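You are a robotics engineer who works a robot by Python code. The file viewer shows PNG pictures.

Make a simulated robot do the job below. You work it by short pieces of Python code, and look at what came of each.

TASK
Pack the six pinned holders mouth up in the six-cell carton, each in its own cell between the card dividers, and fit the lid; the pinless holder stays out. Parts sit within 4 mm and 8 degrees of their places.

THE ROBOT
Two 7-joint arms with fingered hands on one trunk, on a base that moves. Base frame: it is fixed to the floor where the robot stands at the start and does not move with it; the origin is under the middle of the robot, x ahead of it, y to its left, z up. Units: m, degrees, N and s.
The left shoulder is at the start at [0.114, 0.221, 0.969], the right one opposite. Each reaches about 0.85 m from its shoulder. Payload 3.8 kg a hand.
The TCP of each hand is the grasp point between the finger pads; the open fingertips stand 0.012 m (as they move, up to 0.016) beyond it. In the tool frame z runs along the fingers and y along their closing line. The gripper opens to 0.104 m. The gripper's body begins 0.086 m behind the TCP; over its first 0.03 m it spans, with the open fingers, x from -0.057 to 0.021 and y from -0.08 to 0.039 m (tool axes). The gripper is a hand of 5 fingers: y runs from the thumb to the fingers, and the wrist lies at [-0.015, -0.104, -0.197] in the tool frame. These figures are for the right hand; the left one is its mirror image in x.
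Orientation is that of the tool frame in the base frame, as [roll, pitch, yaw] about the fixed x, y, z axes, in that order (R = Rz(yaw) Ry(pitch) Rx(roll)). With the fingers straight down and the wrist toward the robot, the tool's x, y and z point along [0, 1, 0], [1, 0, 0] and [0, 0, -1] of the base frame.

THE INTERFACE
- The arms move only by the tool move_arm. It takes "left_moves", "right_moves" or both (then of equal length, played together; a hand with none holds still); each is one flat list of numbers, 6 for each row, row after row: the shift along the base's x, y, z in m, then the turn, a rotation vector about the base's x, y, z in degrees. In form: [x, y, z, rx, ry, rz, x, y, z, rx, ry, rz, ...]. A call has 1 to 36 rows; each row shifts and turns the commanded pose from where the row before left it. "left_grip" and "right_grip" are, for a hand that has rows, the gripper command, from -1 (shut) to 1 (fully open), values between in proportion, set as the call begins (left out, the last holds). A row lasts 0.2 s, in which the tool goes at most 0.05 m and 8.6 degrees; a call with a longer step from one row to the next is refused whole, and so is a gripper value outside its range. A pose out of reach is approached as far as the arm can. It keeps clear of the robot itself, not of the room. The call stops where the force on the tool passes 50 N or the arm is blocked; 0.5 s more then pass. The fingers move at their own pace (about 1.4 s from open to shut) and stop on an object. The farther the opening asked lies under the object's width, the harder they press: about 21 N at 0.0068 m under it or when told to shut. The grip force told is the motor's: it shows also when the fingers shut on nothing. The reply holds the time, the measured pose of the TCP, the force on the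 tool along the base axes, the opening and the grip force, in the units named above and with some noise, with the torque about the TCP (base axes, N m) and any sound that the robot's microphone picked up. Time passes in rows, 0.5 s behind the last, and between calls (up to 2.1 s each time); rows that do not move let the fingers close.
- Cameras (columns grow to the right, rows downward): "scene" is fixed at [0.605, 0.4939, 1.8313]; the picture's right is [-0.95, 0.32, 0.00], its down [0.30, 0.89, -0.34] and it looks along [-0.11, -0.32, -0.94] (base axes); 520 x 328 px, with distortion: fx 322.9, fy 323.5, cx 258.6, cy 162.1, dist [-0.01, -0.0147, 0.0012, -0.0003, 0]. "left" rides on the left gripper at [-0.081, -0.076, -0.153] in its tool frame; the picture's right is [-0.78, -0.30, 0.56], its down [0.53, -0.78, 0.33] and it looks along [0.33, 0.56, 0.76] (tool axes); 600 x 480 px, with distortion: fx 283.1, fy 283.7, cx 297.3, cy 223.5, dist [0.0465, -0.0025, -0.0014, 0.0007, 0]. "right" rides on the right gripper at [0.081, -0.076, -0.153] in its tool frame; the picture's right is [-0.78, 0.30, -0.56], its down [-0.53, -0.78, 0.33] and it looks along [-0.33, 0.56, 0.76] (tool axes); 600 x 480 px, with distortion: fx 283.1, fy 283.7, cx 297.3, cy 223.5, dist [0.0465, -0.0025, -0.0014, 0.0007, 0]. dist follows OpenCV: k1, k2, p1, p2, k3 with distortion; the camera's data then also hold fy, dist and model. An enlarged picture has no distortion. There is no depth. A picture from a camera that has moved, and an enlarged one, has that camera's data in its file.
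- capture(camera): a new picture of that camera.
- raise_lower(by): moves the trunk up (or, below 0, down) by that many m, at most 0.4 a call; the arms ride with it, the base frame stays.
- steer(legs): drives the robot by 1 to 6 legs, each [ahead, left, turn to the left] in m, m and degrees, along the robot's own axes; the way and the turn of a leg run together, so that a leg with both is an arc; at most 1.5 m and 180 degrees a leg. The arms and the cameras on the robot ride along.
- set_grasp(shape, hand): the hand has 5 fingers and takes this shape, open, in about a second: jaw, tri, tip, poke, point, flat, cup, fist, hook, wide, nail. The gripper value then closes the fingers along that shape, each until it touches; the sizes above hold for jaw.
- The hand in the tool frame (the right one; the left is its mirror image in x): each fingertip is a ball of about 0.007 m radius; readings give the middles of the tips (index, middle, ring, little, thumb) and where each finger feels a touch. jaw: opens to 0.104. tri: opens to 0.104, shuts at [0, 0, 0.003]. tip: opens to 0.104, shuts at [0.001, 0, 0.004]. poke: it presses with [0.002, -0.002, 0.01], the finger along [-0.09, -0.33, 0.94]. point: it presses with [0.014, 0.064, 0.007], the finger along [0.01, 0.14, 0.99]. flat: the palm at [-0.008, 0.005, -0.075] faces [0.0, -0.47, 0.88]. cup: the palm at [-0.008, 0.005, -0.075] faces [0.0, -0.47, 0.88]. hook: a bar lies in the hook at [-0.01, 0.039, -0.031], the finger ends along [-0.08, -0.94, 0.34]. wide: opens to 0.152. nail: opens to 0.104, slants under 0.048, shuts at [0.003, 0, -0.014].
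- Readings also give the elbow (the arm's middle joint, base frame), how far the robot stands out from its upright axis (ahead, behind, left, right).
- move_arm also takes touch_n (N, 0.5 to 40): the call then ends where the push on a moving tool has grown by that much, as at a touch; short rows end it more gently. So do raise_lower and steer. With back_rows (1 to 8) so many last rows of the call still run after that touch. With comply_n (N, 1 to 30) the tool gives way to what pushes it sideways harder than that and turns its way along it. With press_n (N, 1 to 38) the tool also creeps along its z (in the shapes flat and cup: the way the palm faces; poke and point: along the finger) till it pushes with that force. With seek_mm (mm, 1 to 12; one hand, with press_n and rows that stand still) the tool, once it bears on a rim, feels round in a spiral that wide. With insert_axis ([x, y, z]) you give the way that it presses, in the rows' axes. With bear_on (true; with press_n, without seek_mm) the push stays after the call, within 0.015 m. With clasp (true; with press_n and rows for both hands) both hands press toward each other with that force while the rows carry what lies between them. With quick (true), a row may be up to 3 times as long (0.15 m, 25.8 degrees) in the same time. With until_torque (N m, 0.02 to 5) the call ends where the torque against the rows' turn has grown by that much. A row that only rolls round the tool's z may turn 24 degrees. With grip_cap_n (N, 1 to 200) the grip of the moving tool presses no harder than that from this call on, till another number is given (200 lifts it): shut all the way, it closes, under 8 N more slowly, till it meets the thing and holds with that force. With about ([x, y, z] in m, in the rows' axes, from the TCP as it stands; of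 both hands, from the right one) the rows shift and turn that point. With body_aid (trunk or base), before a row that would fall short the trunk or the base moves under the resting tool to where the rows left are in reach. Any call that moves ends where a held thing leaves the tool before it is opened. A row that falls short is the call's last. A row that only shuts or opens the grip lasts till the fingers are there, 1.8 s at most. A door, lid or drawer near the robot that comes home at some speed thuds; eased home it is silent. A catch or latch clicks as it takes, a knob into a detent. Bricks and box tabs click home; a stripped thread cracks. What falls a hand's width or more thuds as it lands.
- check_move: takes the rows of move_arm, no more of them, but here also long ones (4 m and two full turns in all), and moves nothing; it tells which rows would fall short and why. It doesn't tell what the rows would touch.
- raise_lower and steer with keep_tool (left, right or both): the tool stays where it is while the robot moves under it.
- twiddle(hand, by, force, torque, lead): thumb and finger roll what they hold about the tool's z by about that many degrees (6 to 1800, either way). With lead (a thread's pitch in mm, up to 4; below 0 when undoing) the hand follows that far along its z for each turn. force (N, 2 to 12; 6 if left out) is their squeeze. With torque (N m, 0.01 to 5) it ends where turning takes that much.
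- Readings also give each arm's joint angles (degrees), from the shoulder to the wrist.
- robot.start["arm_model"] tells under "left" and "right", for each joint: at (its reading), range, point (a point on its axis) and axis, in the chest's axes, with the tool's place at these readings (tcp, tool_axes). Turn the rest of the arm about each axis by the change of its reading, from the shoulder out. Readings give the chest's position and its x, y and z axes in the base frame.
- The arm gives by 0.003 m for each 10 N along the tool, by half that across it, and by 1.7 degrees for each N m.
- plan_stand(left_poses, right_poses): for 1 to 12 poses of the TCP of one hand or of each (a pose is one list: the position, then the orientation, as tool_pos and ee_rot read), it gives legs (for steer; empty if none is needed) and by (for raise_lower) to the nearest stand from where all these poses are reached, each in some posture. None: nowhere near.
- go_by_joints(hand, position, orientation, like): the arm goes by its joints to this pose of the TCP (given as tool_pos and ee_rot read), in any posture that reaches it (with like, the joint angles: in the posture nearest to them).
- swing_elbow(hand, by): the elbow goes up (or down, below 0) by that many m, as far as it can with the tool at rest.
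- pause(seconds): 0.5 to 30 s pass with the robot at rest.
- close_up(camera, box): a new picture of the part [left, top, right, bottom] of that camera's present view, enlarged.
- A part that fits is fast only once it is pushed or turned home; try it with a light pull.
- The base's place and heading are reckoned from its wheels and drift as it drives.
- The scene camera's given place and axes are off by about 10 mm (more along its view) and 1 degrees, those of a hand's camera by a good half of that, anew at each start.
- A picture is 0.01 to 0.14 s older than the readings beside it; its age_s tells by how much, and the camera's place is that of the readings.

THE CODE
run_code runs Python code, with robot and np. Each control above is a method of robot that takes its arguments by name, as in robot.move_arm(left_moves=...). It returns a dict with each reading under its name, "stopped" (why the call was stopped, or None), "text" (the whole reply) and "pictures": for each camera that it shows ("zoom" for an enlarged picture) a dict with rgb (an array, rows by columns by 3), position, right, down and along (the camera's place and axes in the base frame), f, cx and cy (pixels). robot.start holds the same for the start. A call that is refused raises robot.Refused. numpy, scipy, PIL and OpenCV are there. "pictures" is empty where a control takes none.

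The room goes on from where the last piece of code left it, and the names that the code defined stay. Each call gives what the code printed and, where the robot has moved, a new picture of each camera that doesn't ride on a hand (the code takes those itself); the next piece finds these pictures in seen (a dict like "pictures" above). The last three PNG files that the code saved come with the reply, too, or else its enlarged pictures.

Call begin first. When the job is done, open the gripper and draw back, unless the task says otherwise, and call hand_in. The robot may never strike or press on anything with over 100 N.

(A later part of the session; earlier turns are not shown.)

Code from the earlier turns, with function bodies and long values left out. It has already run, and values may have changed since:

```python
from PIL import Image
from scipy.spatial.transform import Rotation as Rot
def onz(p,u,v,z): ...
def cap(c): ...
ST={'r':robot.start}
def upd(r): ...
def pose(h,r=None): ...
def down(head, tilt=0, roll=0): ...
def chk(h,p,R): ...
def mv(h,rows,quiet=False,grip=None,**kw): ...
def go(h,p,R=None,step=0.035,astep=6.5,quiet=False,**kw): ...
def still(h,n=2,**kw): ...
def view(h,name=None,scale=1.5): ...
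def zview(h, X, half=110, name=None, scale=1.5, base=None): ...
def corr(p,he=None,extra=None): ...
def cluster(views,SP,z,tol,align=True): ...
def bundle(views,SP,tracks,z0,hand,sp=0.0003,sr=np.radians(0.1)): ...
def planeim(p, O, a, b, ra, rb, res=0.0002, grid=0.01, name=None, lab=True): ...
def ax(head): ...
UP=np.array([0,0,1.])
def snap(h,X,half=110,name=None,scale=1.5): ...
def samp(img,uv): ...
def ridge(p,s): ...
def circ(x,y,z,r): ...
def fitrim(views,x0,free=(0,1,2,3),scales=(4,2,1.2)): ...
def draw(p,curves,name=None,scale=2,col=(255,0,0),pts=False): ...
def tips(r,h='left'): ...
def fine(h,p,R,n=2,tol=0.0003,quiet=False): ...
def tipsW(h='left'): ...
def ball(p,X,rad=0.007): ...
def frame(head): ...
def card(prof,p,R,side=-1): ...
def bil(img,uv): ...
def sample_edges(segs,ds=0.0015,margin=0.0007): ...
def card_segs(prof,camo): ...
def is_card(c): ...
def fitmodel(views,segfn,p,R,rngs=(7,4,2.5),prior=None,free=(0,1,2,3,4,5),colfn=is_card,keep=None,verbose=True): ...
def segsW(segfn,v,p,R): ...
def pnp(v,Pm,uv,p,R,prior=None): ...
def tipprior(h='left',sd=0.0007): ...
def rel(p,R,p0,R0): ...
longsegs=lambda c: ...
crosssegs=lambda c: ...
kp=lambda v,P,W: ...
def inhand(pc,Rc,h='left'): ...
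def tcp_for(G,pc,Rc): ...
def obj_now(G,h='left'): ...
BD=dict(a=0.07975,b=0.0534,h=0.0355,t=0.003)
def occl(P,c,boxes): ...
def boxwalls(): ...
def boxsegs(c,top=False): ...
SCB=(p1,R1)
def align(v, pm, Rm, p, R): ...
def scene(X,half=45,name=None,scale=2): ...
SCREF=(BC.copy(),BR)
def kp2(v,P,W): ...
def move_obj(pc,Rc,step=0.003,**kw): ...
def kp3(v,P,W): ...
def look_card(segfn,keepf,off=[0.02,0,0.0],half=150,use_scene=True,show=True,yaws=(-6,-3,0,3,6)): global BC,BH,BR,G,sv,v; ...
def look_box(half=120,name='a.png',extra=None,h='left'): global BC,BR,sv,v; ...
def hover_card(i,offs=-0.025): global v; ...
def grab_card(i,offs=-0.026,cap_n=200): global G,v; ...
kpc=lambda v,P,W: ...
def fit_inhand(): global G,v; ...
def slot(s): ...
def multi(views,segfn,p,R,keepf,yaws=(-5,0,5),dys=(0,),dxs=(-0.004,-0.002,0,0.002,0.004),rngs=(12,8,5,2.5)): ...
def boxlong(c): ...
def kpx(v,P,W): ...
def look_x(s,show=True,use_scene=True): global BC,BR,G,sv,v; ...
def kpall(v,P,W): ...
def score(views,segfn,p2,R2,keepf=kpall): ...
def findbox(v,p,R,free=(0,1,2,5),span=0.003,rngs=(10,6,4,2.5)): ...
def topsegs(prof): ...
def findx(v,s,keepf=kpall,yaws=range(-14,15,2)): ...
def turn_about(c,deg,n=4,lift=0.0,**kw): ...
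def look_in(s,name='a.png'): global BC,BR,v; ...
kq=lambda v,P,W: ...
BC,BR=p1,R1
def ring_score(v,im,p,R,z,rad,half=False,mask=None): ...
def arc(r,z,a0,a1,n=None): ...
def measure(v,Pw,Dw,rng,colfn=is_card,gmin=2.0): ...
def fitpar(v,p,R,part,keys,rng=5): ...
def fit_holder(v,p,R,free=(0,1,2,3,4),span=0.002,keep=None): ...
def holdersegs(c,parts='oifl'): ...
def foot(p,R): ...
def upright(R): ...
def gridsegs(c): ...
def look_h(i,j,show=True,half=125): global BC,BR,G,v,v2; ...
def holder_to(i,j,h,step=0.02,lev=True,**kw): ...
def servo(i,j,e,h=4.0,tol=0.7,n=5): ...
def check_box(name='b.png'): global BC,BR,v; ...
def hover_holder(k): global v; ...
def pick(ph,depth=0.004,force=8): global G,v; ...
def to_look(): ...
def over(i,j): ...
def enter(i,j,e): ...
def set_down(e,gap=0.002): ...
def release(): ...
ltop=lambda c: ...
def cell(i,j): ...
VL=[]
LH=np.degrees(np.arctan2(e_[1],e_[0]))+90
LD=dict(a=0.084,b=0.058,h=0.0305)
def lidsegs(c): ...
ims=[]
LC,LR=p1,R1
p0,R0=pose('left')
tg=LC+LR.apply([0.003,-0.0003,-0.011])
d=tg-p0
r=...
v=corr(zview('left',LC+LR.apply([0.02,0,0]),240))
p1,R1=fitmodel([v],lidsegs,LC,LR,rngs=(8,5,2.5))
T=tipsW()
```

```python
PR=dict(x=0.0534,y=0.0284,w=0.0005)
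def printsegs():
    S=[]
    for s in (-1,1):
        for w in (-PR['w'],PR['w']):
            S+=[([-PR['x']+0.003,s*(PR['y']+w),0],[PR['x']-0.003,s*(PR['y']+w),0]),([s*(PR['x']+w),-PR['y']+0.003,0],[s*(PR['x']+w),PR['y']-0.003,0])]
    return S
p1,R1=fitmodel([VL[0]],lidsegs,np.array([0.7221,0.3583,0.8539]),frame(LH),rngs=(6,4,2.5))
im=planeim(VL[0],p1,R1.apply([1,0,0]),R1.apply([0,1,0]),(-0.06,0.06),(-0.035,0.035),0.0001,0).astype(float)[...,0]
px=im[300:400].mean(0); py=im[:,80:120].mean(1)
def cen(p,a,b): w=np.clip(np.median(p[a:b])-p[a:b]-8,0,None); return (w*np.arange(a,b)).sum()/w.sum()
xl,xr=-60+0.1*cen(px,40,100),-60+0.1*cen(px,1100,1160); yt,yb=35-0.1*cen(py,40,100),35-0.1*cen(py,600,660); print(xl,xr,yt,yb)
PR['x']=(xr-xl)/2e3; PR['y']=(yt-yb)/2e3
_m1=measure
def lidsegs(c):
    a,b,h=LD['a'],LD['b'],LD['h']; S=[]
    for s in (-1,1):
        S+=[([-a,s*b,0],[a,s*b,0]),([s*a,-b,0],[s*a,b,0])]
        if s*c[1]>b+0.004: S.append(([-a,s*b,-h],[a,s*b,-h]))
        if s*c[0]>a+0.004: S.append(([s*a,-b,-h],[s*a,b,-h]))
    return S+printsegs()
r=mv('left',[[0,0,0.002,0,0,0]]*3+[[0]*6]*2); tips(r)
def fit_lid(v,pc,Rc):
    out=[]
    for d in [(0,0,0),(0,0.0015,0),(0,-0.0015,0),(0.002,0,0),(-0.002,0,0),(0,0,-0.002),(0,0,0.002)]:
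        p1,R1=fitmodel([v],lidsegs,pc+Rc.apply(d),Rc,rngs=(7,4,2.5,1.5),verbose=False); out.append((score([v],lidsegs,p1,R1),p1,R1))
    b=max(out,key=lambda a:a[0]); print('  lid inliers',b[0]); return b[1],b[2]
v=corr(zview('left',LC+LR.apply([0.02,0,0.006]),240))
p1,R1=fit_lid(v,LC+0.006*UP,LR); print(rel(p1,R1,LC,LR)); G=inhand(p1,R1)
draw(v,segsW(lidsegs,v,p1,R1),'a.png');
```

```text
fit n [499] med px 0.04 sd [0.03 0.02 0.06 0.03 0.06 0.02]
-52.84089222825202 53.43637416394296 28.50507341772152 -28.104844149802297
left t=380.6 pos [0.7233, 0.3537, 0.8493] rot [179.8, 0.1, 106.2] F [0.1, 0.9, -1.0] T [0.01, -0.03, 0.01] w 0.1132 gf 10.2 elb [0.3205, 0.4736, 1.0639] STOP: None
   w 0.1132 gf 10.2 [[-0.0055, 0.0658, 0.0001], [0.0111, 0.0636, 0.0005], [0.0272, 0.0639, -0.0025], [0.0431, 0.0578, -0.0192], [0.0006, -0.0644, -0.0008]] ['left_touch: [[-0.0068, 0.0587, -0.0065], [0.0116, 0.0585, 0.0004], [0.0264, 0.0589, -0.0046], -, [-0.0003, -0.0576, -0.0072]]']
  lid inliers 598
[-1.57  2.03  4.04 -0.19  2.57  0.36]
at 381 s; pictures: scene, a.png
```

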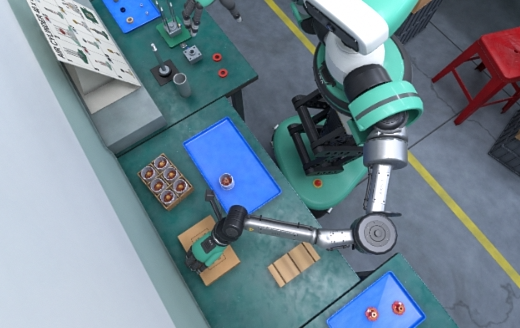

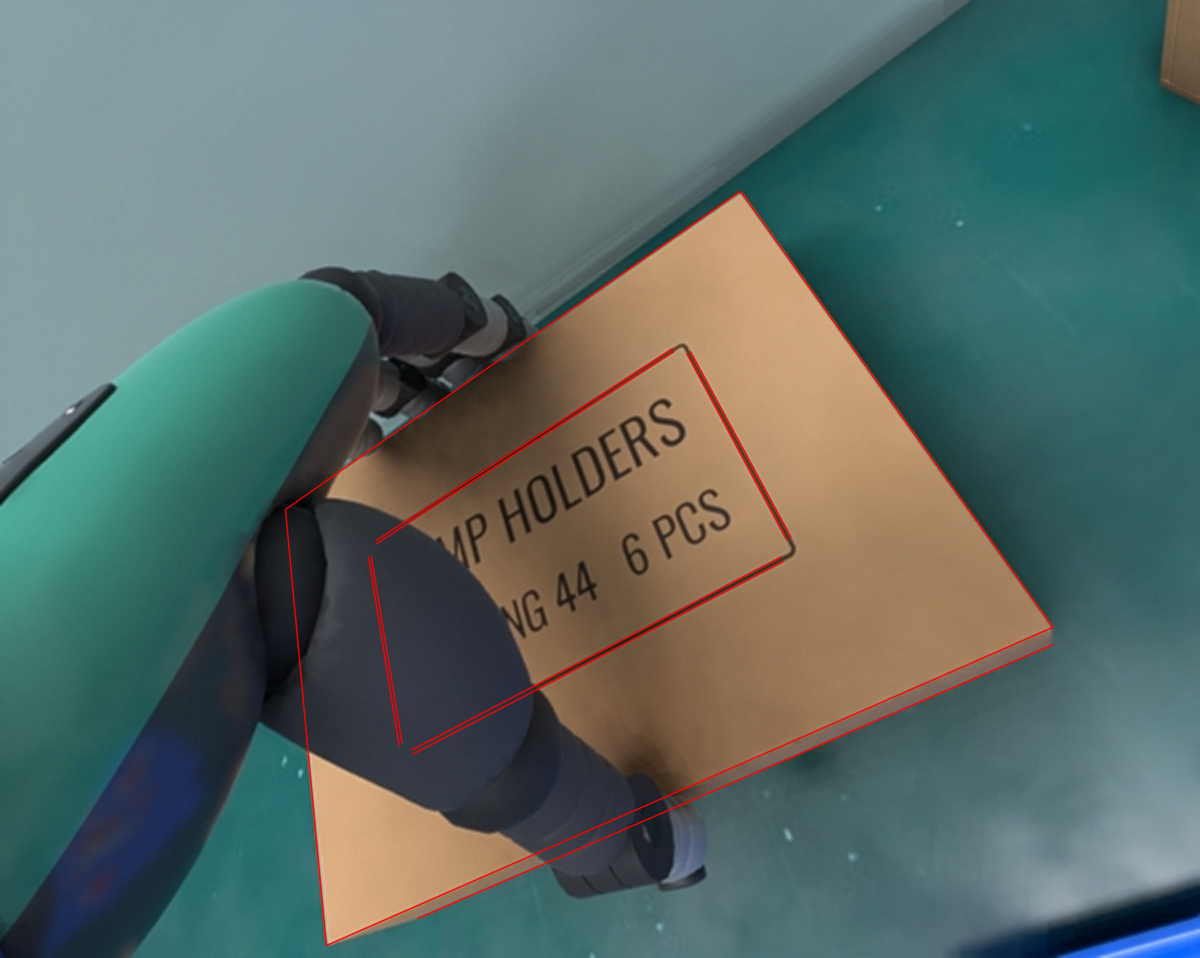

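```python
r=mv('left',[[0,0,0.003,0,0,0]]*4+[[0]*6]); tips(r)
def lid_now(show=True):
    global v,G
    pc,Rc=obj_now(G); v=corr(zview('left',pc+Rc.apply([0.02,0,0]),240))
    p1,R1=fit_lid(v,pc,Rc); print('  lid shift in hand',rel(p1,R1,pc,Rc)); G=inhand(p1,R1)
    if show: draw(v,segsW(lidsegs,v,p1,R1),'a.png')
    return p1,R1
p1,R1=lid_now(False); print(rel(p1,R1,LC,LR))
r=mv('left',[[0,0,0.005,0,0,0]]*7+[[0]*6]*2); tips(r)
p1,R1=lid_now(); print(rel(p1,R1,LC,LR))
```

```text
left t=381.7 pos [0.7221, 0.3526, 0.8607] rot [179.8, 0.1, 106.2] F [-0.5, 0.5, -1.3] T [0.03, -0.05, -0.01] w 0.1145 gf 9.9 elb [0.3161, 0.4745, 1.0638] STOP: None
   w 0.1145 gf 9.9 [[-0.0058, 0.0652, -0.0013], [0.0111, 0.0636, 0.0005], [0.0272, 0.0639, -0.0025], [0.0431, 0.0578, -0.0192], [0.0006, -0.0644, -0.0008]] ['left_touch: [[-0.0062, 0.0592, -0.0071], [0.0113, 0.0586, 0.0013], [0.0274, 0.0594, -0.0047], -, [0.0003, -0.0579, -0.0062]]']
  lid inliers 606
  lid shift in hand [ 0.08  0.64  0.68  0.21 -1.62  0.16]
[-0.74  1.21 16.12  0.03  0.95  0.52]
left t=384.0 pos [0.723, 0.3542, 0.8955] rot [179.8, 0.1, 106.2] F [-0.1, 0.4, -1.2] T [0.01, 0.03, 0.0] w 0.1131 gf 9.7 elb [0.3169, 0.4769, 1.0743] STOP: None
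   w 0.1131 gf 9.7 [[-0.0058, 0.0652, -0.0013], [0.0111, 0.0636, 0.0005], [0.0272, 0.0639, -0.0025], [0.0431, 0.0578, -0.0192], [0.0006, -0.0644, -0.0008]] ['left_touch: [[-0.0074, 0.0596, -0.0071], [0.0107, 0.0588, 0.0019], [0.0269, 0.059, -0.0046], -, [-0.0009, -0.058, -0.0066]]']
  lid inliers 614
  lid shift in hand [ 0.06 -1.8   0.78 -0.35  1.73 -0.09]
[-1.94  0.72 51.7  -0.32  2.68  0.43]
at 384 s; pictures: scene, a.png
```

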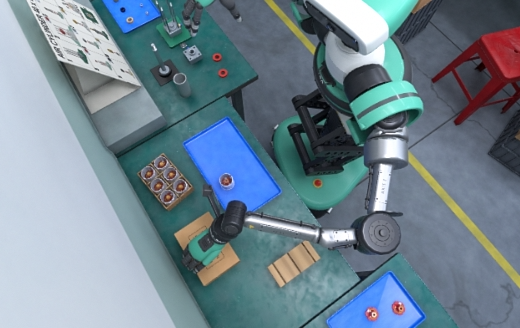

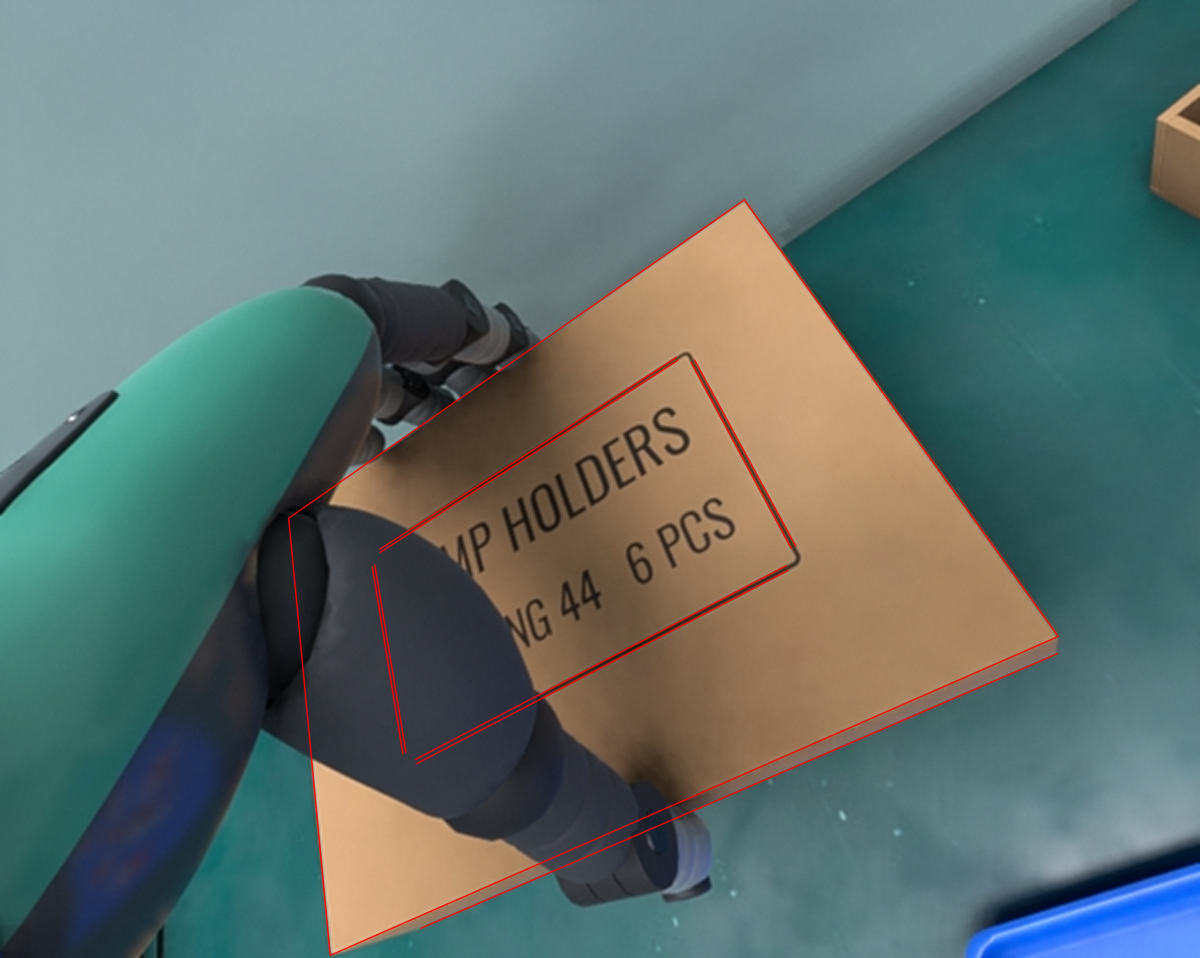

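```python
s0=corr(dict(cap('scene'),hand='scene')); s0=align(s0,*SCB,*SCREF)
print('cup base',onz(s0,185,91,0.802),'top',[onz(s0,180,78,z).round(3) for z in (0.88,0.9,0.92)])
print(pose('right')[0])
for p,R in [([0.64,-0.15,1.02],down(40,20)),([0.64,-0.15,1.02],down(45,30)),([0.66,-0.15,1.02],down(35,25)),([0.62,-0.13,1.01],down(50,25))]:
    print(p,chk('right',p,R))
```

```text
cup base [ 0.668  -0.2314  0.802 ] top [array([ 0.667, -0.234,  0.88 ]), array([ 0.666, -0.219,  0.9  ]), array([ 0.664, -0.203,  0.92 ])]
[ 0.5234 -0.1022  1.2207]
[0.64, -0.15, 1.02] every row is in reach
[0.64, -0.15, 1.02] every row is in reach
[0.66, -0.15, 1.02] every row is in reach
[0.62, -0.13, 1.01] every row is in reach
at 384 s; pictures: scene
```

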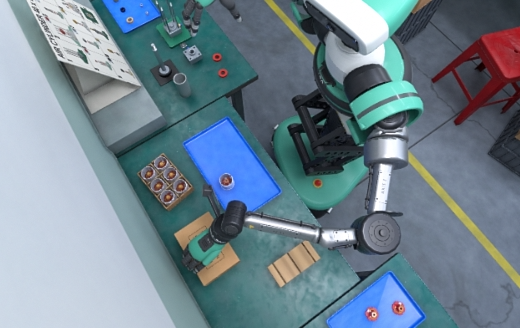

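```python
r=go('right',[0.60,-0.14,1.12],down(25,15),grip=-0.5)
r=go('right',[0.64,-0.15,1.02],down(45,30),step=0.025,astep=5); still('right',2); tips(ST['r'])
vr=corr(view('right','b.png'))
vr=snap('right',BC+0.01*UP,95)
draw(vr,segsW(boxsegs,vr,BC,BR),'a.png');
```

```text
right t=385.7 pos [0.6005, -0.1397, 1.1195] rot [165.0, 0.4, 115.2] F [-0.4, 0.3, -1.2] T [0.01, -0.01, 0.0] w 0.026 gf 0.1 elb [0.3227, -0.4706, 1.131] STOP: None
right t=387.4 pos [0.6401, -0.1498, 1.0192] rot [149.8, -0.3, 135.0] F [-0.2, -0.9, 0.2] T [0.02, 0.01, 0.0] w 0.0273 gf 0.1 elb [0.2662, -0.5005, 1.0804] STOP: None
right t=387.9 pos [0.6422, -0.1513, 1.0181] rot [150.0, -0.3, 134.9] F [0.2, -0.6, 1.0] T [0.0, -0.04, -0.06] w 0.0273 gf 0.0 elb [0.2658, -0.499, 1.0842] STOP: None
   w 0.1136 gf 9.8 [[-0.0055, 0.0644, -0.002], [0.0111, 0.0636, 0.0005], [0.0274, 0.0627, -0.0019], [0.0431, 0.0578, -0.0192], [0.0005, -0.0645, -0.0012]] ['left_touch: [[-0.0066, 0.0579, -0.0073], [0.0121, 0.0586, 0.0007], [0.0268, 0.0586, -0.0052], -, [-0.0003, -0.0587, -0.0067]]']
at 388 s; pictures: scene, b.png, a.png
```

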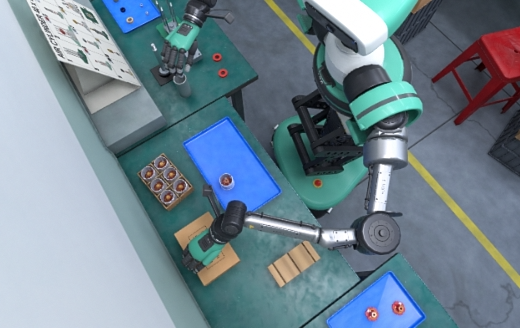

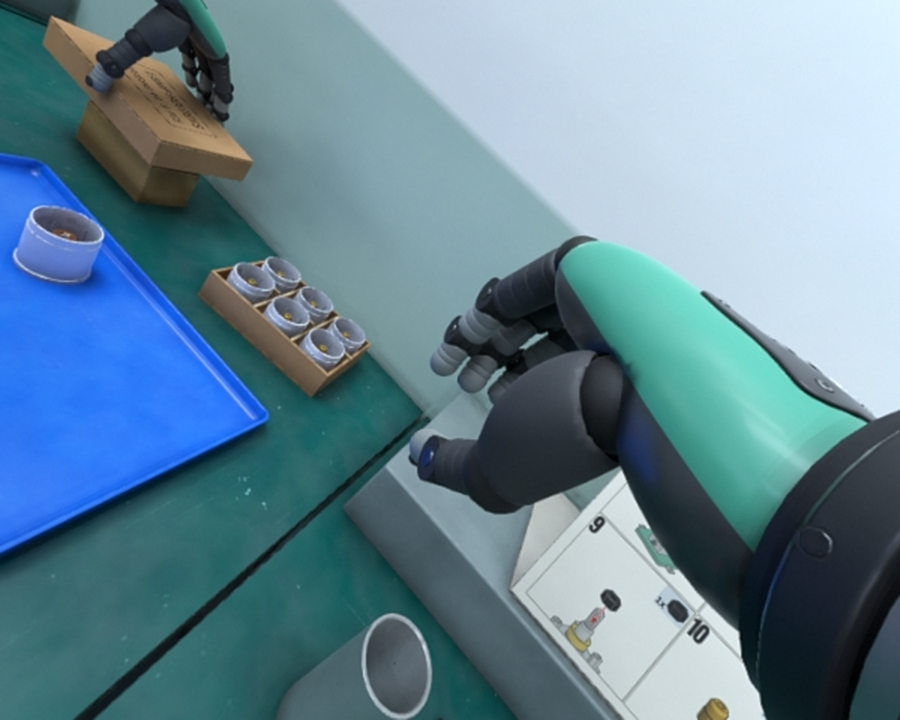

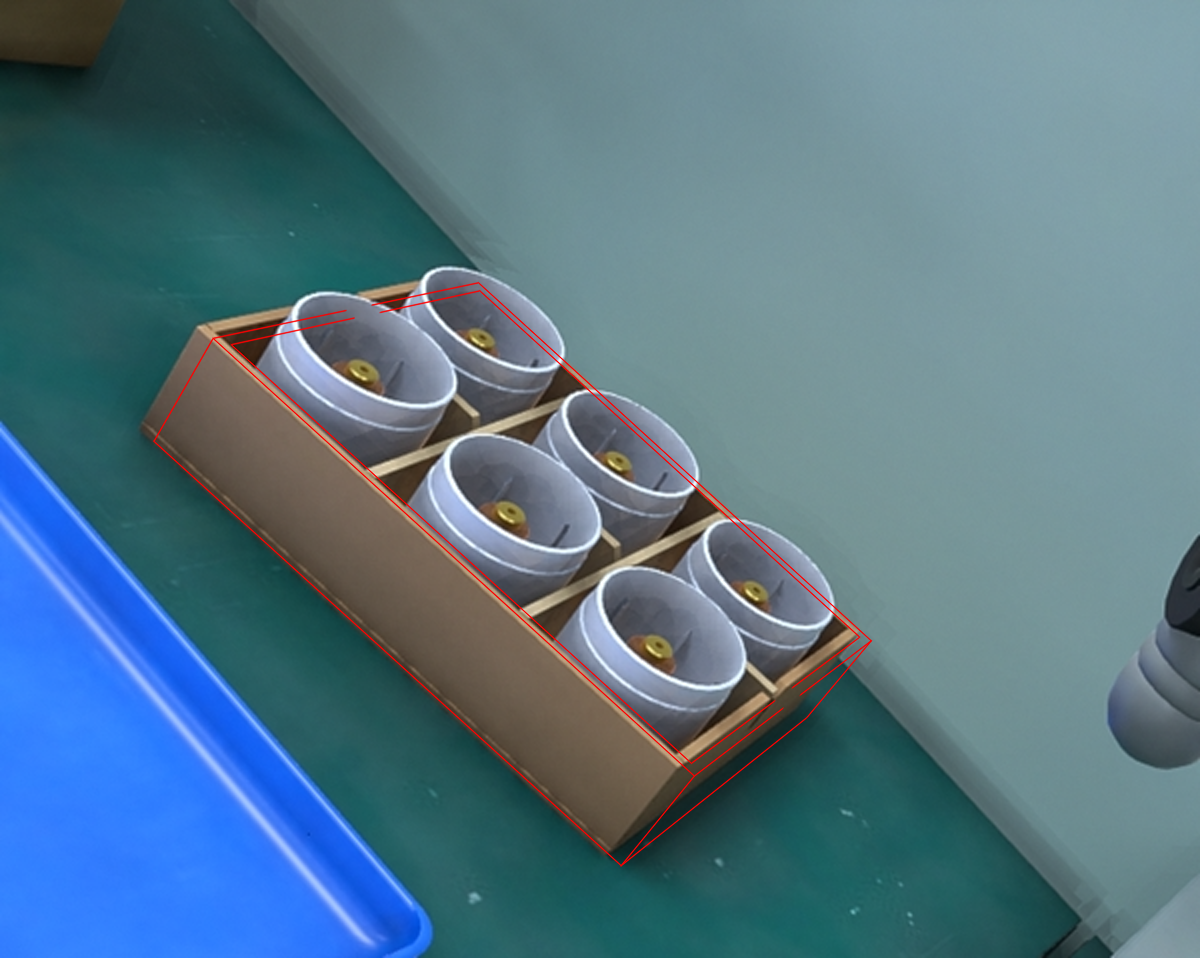

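```python
a,b,h=BD['a'],BD['b'],BD['h']
Pm=[[-a,-b,0],[a,-b,0],[a,-b,-h],[-a,-b,-h],[a,b,0]]; uv=(np.array([[196,327],[680,766],[610,852],[142,429],[860,632]])+0.5)/2-0.5
p1,R1=pnp(vr,Pm,uv,BC,BR); p1,R1=fitmodel([vr],boxsegs,p1,R1,rngs=(5,3,2)); print('right says',rel(p1,R1,BC,BR)); RCB=(p1,R1); RREF=(BC.copy(),BR)
def rview(half=95,X=None): return align(snap('right',BC+0.015*UP if X is None else X,half),*RCB,*RREF)
sv=scene(BC); p2,R2=fitmodel([sv],boxsegs,np.r_[BC[:2],SCREF[0][2]],BR,rngs=(6,4,2.5,2),free=(0,1,5)); print('scene says',rel(p2,R2,BC,BR)); SC2=(p2,R2)
def sview(): return align(scene(BC+0.02*UP),*SC2,*RREF)
vr=rview(); draw(vr,segsW(boxsegs,vr,BC,BR),'c.png',1.5)
p1,R1=lid_now(False)
p,R=tcp_for(G,BC+0.066*UP,BR); print(p,chk('left',p,R))
r=go('left',p,R,step=0.018,astep=3); still('left',1,quiet=True); tips(ST['r'])
p1,R1=lid_now(False); print(rel(p1,R1,BC,BR))
vr=rview(105); sv=sview()
draw(vr,segsW(lidsegs,vr,p1,R1)+segsW(boxsegs,vr,BC,BR),'a.png'); draw(sv,segsW(lidsegs,sv,p1,R1),'b.png');
```

```text
fit n [674] med px 0.11 sd [0.03 0.09 0.07 0.03 0.03 0.03]
right says [-4.12 -1.72  0.69  0.43  0.28 -0.01]
  fit n [638] med px 0.15 sd [0.02 0.01 0.02]
scene says [-0.89 -0.95 -0.88  0.    0.    0.06]
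  lid inliers 623
  lid shift in hand [-0.16 -0.26  0.11  0.18 -0.6   0.17]
[0.8088 0.0955 0.8946] every row is in reach
left t=391.8 pos [0.8086, 0.0949, 0.8949] rot [179.9, 2.1, 113.8] F [0.5, -0.2, -0.9] T [-0.02, -0.04, 0.0] w 0.1148 gf 9.7 elb [0.4587, 0.291, 1.0689] STOP: None
   w 0.1148 gf 9.5 [[-0.0055, 0.0652, -0.0011], [0.0107, 0.0639, 0.0005], [0.0272, 0.0644, -0.002], [0.0431, 0.0578, -0.0192], [-0.0009, -0.0626, -0.0011]] ['left_touch: [[-0.0077, 0.0593, -0.0067], [0.0104, 0.0596, 0.0005], [0.0268, 0.0589, -0.0055], -, [-0.0001, -0.0579, -0.0067]]']
  lid inliers 544
  lid shift in hand [ 1.27  1.31 -1.48 -0.31  0.11 -0.01]
[ 1.9   0.93 64.65 -0.35  0.19 -0.38]
at 392 s; pictures: scene, c.png, a.png, b.png
```

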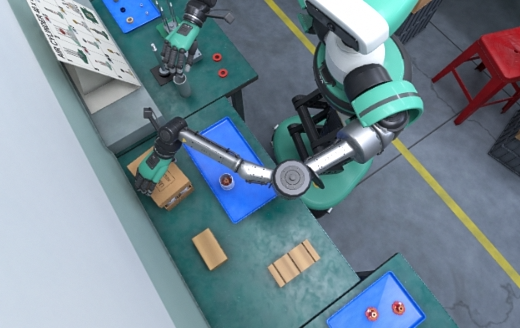

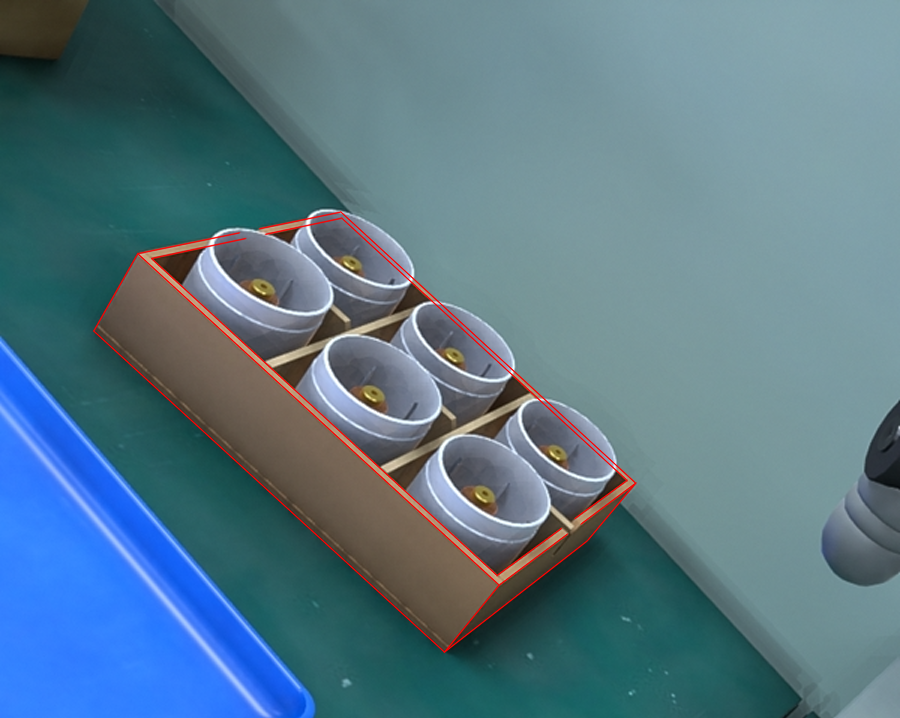

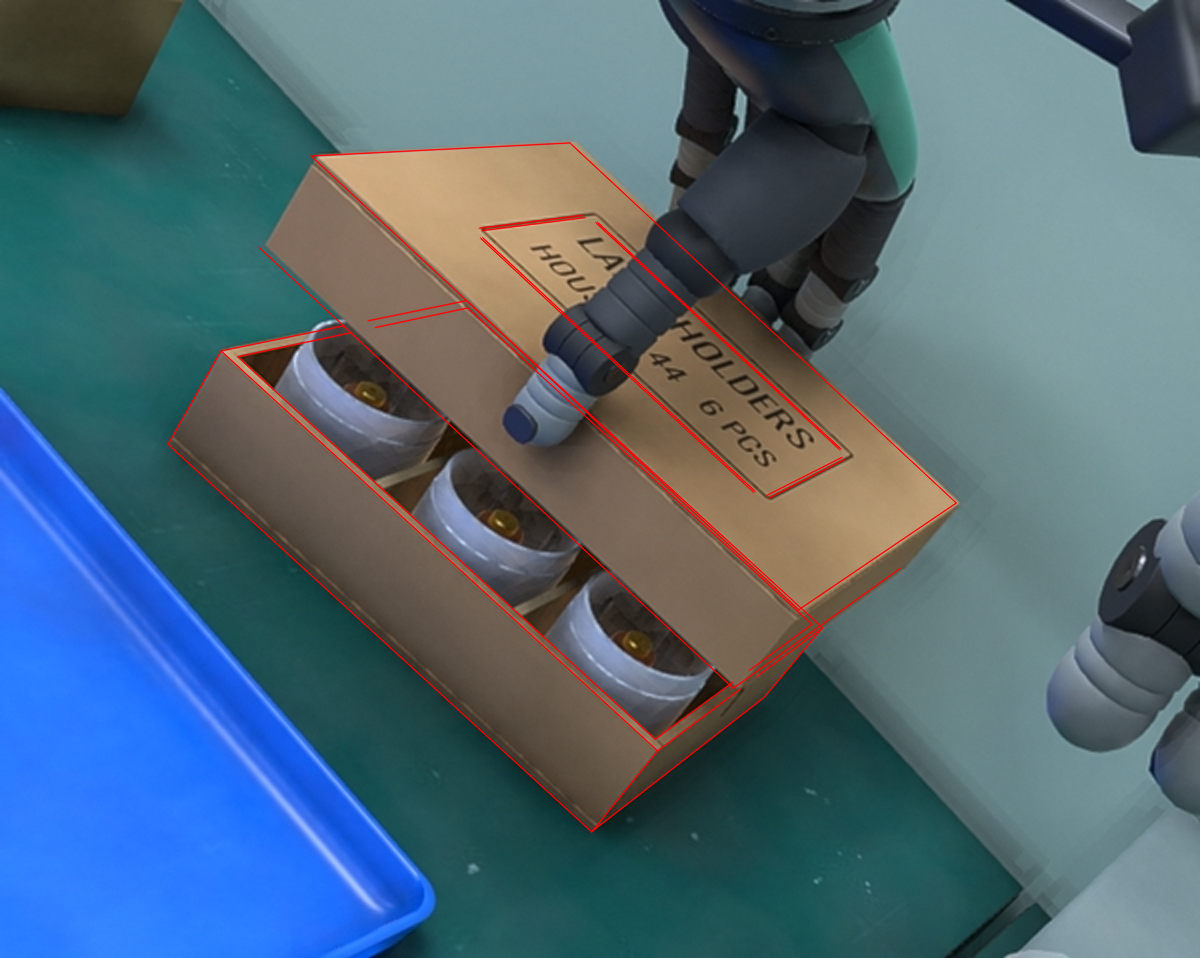

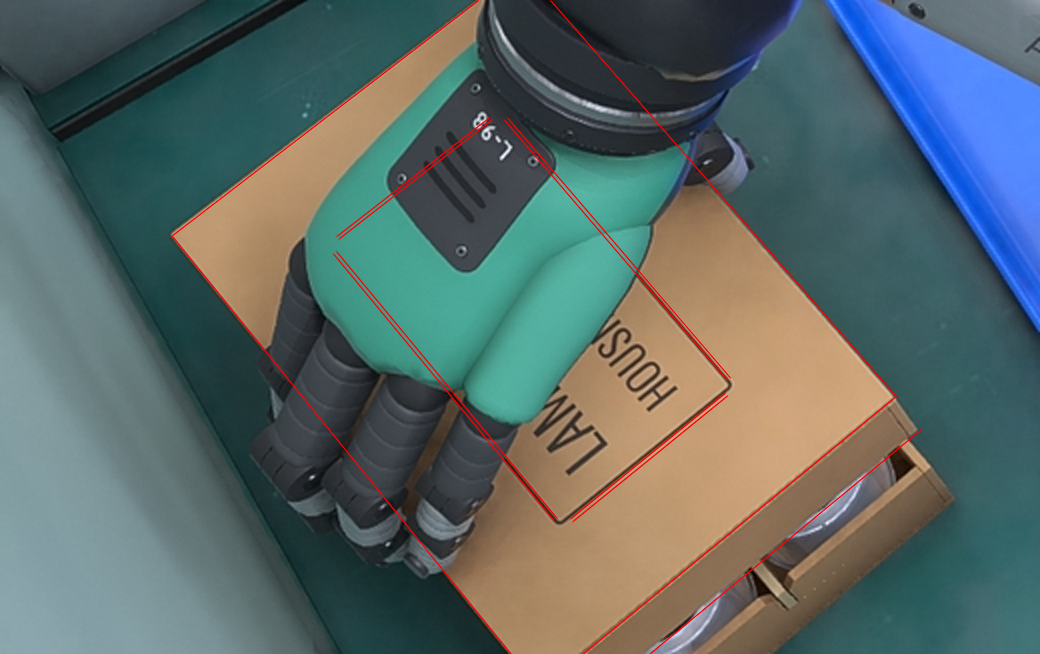

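```python
def boxfront(c):
    a,b,h=BD['a'],BD['b'],BD['h']
    return [([-a,-b,-h],[a,-b,-h]),([a,-b,-h],[a,b,-h]),([-a,-b,-h],[-a,-b,-0.018]),([a,-b,-h],[a,-b,-0.018]),([a,b,-h],[a,b,-0.02])]
def lidsegs2(c):
    a,b,h=LD['a'],LD['b'],LD['h']; S=lidsegs(c)
    for s in (-1,1):
        for u in (-1,1):
            if (s*c[0]>a+0.01) != (u*c[1]>b+0.01): S.append(([s*a,u*b,-h],[s*a,u*b,0]))
    return S
def look_lid(show=True):
    global G,vr,sv,BC,BR
    pl,Rl=lid_now(False); print('  left cam ',rel(pl,Rl,BC,BR))
    vr=rview(105); sv=sview()
    pb,Rb=fitmodel([vr],boxfront,BC,BR,rngs=(6,4,2.5),free=(0,1,5),verbose=False); print('  carton (right cam)',rel(pb,Rb,*RREF))
    out=[]
    for d in [(0,0,0),(0,0.001,0),(0,-0.001,0),(0.001,0,0),(-0.001,0,0)]:
        p1,R1=fitmodel([vr,sv],lidsegs2,pl+Rl.apply(d),Rl,rngs=(5,3,2,1.5),verbose=False); out.append((score([vr,sv],lidsegs2,p1,R1),p1,R1))
    _,p1,R1=max(out,key=lambda a:a[0]); e=rel(p1,R1,BC,BR); print('  joint    ',e,_)
    if show: draw(vr,segsW(lidsegs2,vr,p1,R1)+segsW(boxfront,vr,pb,Rb),'a.png'); draw(sv,segsW(lidsegs2,sv,p1,R1),'b.png')
    return p1,R1,e
def lid_step(p1,R1,h,gain=1.0,n=3,**kw):
    pt,Rt=pose('left'); D=Rot.from_rotvec((BR*R1.inv()).as_rotvec()*gain)
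    dp=BC+h*UP-p1; dp[:2]*=gain
    d=dp+(D.apply(pt-p1)-(pt-p1)); rv=D.as_rotvec(degrees=True)
    return mv('left',[list(d/n)+list(rv/n)]*n+[[0]*6]*2,**kw)
p1,R1,e=look_lid(False)
r=lid_step(p1,R1,0.044,n=5,touch_n=2.5)
p1,R1,e=look_lid(False)
r=lid_step(p1,R1,0.0355,0.8,n=3,touch_n=2.5)
p1,R1,e=look_lid()
```

```text
lid inliers 548
  lid shift in hand [-0.01  0.02 -0.05  0.15  0.11  0.03]
  left cam  [ 1.89  0.95 64.6  -0.2   0.29 -0.35]
  carton (right cam) [-0.01  0.17  0.    0.    0.    0.01]
  joint     [ 2.62  1.33 65.35 -0.11  0.44 -0.47] 1312
left t=393.7 pos [0.808, 0.0964, 0.8737] rot [179.6, 2.6, 113.9] F [0.4, -0.9, 0.4] T [0.0, 0.03, -0.01] w 0.1148 gf 10.2 elb [0.4541, 0.2924, 1.0626] STOP: None
  lid inliers 584
  lid shift in hand [ 0.15 -2.04 -0.26 -0.12  0.02  0.05]
  left cam  [ 0.2  -1.08 43.32 -0.22 -0.19 -0.1 ]
  carton (right cam) [-0.06  0.12  0.    0.    0.   -0.  ]
  joint     [-0.1   1.06 44.71  0.05  0.03 -0.15] 1285
left t=394.9 pos [0.8061, 0.0963, 0.863] rot [179.6, 2.6, 114.7] F [0.5, -1.4, -0.8] T [0.01, -0.01, 0.02] w 0.1148 gf 9.8 elb [0.4562, 0.2932, 1.0595] STOP: None
  lid inliers 594
  lid shift in hand [ 0.01  1.55  0.3   0.14  0.07 -0.22]
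  left cam  [-0.51 -1.34 32.91 -0.08 -0.12  0.48]
  carton (right cam) [0.   0.11 0.   0.   0.   0.02]
  joint     [-0.18 -0.03 34.41  0.    0.07  0.34] 1244
at 395 s; pictures: scene, a.png, b.png
```

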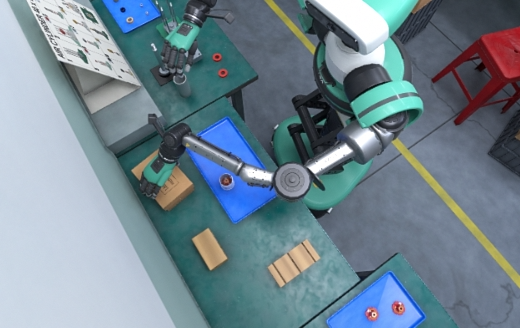

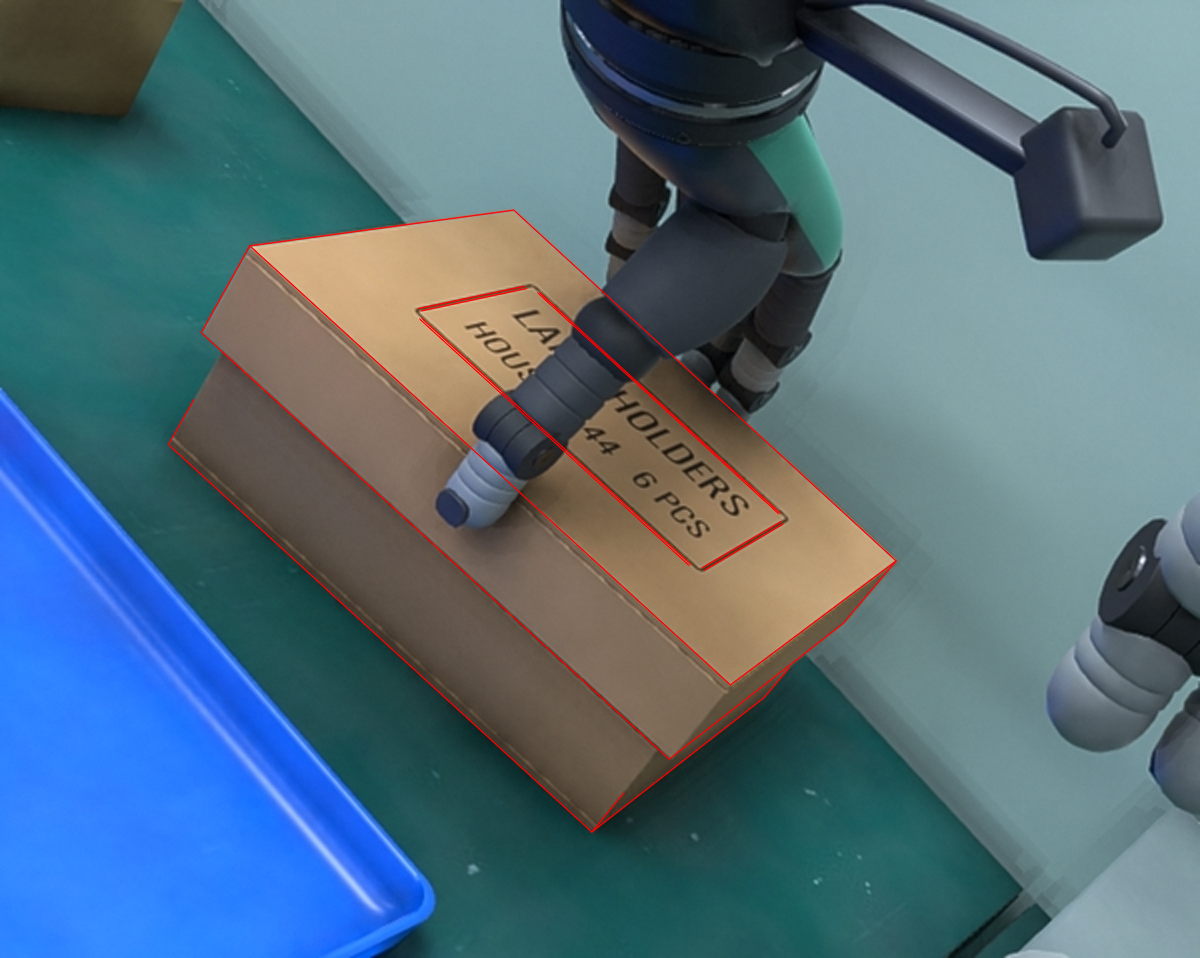

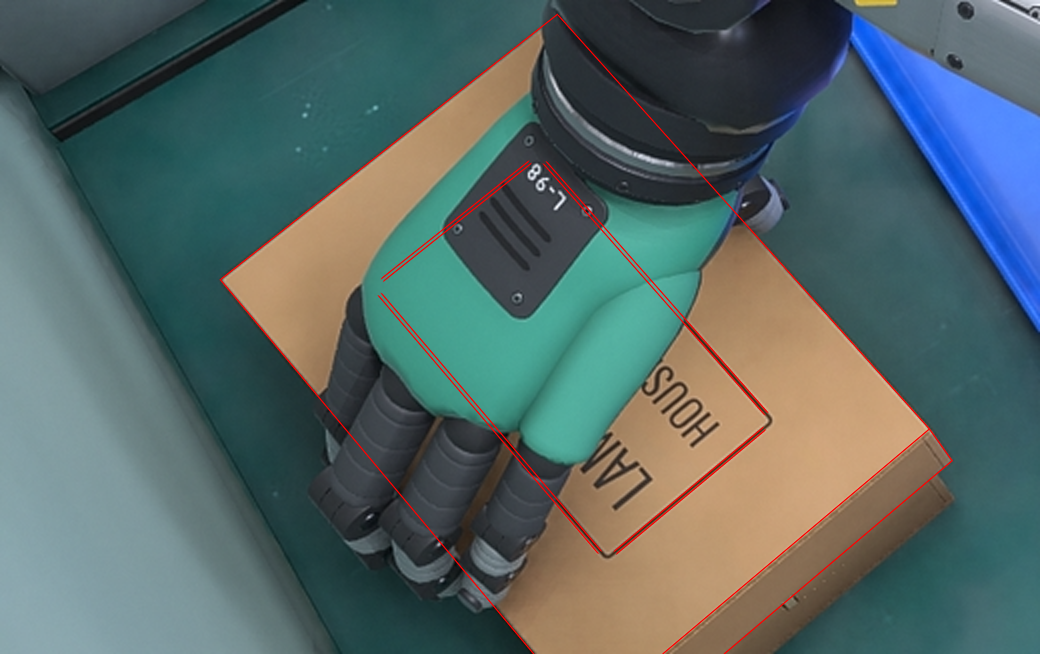

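```python
r=mv('left',[[0,0,-0.0018,0,0,-0.04]]*5+[[0]*6],touch_n=2.5); tips(r)
p1,R1,e=look_lid()
```

```text
left t=396.4 pos [0.8077, 0.0956, 0.8541] rot [179.8, 2.6, 113.9] F [0.5, -0.5, -0.2] T [-0.01, -0.05, 0.0] w 0.1148 gf 10.0 elb [0.4541, 0.2945, 1.0549] STOP: None
   w 0.1148 gf 10.0 [[-0.0055, 0.0652, -0.0011], [0.0107, 0.0639, 0.0005], [0.0272, 0.0644, -0.002], [0.0431, 0.0578, -0.0192], [-0.0009, -0.0626, -0.0011]] ['left_touch: [[-0.0076, 0.059, -0.0069], [0.0101, 0.0593, 0.0006], [0.0267, 0.0592, -0.0048], -, [-0.0013, -0.0584, -0.0064]]']
  lid inliers 595
  lid shift in hand [-0.01 -0.97  2.16  0.22  0.04  0.2 ]
  left cam  [ 0.79 -1.06 26.17 -0.05 -0.08 -0.12]
  carton (right cam) [-0.14  0.22  0.    0.    0.   -0.01]
  joint     [ 0.45 -0.41 26.36  0.    0.08 -0.19] 1264
at 396 s; pictures: scene, a.png, b.png
```

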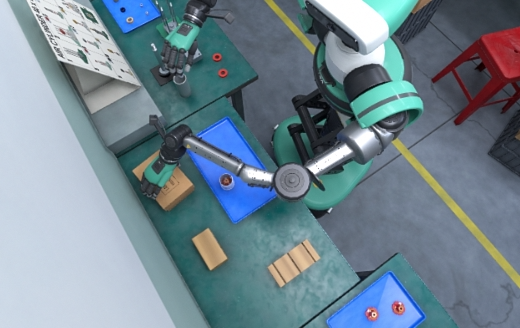

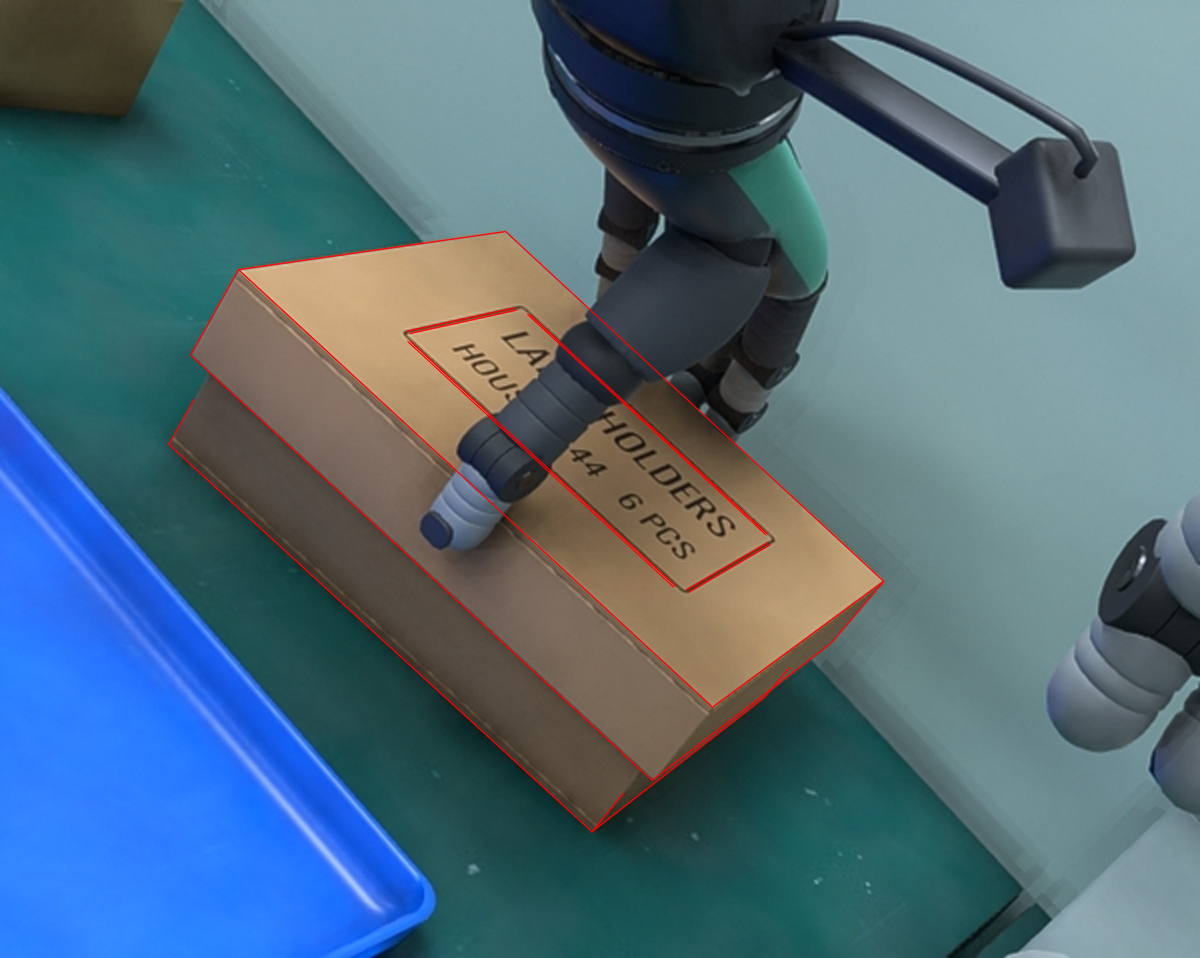

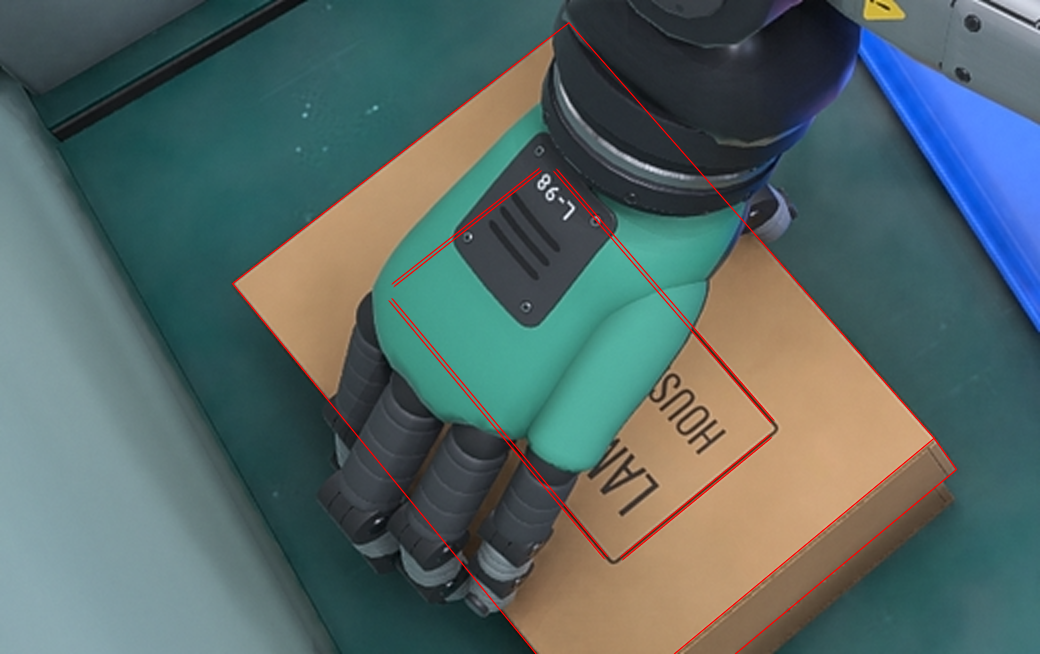

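```python
r=mv('left',[[0,0,-0.002,0,0,0]]*5+[[0,0,-0.001,0,0,0]]*9+[[0]*6],touch_n=5); tips(r)
p1,R1,e=look_lid()
```

```text
left t=399.6 pos [0.8072, 0.0956, 0.8421] rot [179.7, 2.6, 114.1] F [0.1, 1.3, 2.4] T [-0.04, 0.06, 0.01] w 0.1149 gf 10.2 elb [0.4508, 0.2931, 1.0499] STOP: stopped in row 14 (left hand): the force on the tool changed by as much as was asked; the commanded pose now lies on the row's line, as far along as the tool got
   w 0.1149 gf 10.2 [[-0.0055, 0.0652, -0.0011], [0.0107, 0.0639, 0.0005], [0.0272, 0.0644, -0.002], [0.0431, 0.0578, -0.0192], [-0.0009, -0.0626, -0.0011]] ['left_touch: [[-0.0077, 0.059, -0.0072], [0.0102, 0.0586, 0.0006], [0.0267, 0.0592, -0.0055], -, [-0.0009, -0.058, -0.0069]]']
  lid inliers 594
  lid shift in hand [ 0.22  0.03 -2.86 -0.37 -0.08 -0.15]
  left cam  [ 0.8  -1.51 11.31 -0.32 -0.16 -0.07]
  carton (right cam) [ 1.14  0.26  0.    0.    0.   -0.13]
  joint     [ 0.02 -0.16 13.77 -0.23 -0.01 -0.16] 1290
at 400 s; pictures: scene, a.png, b.png
```

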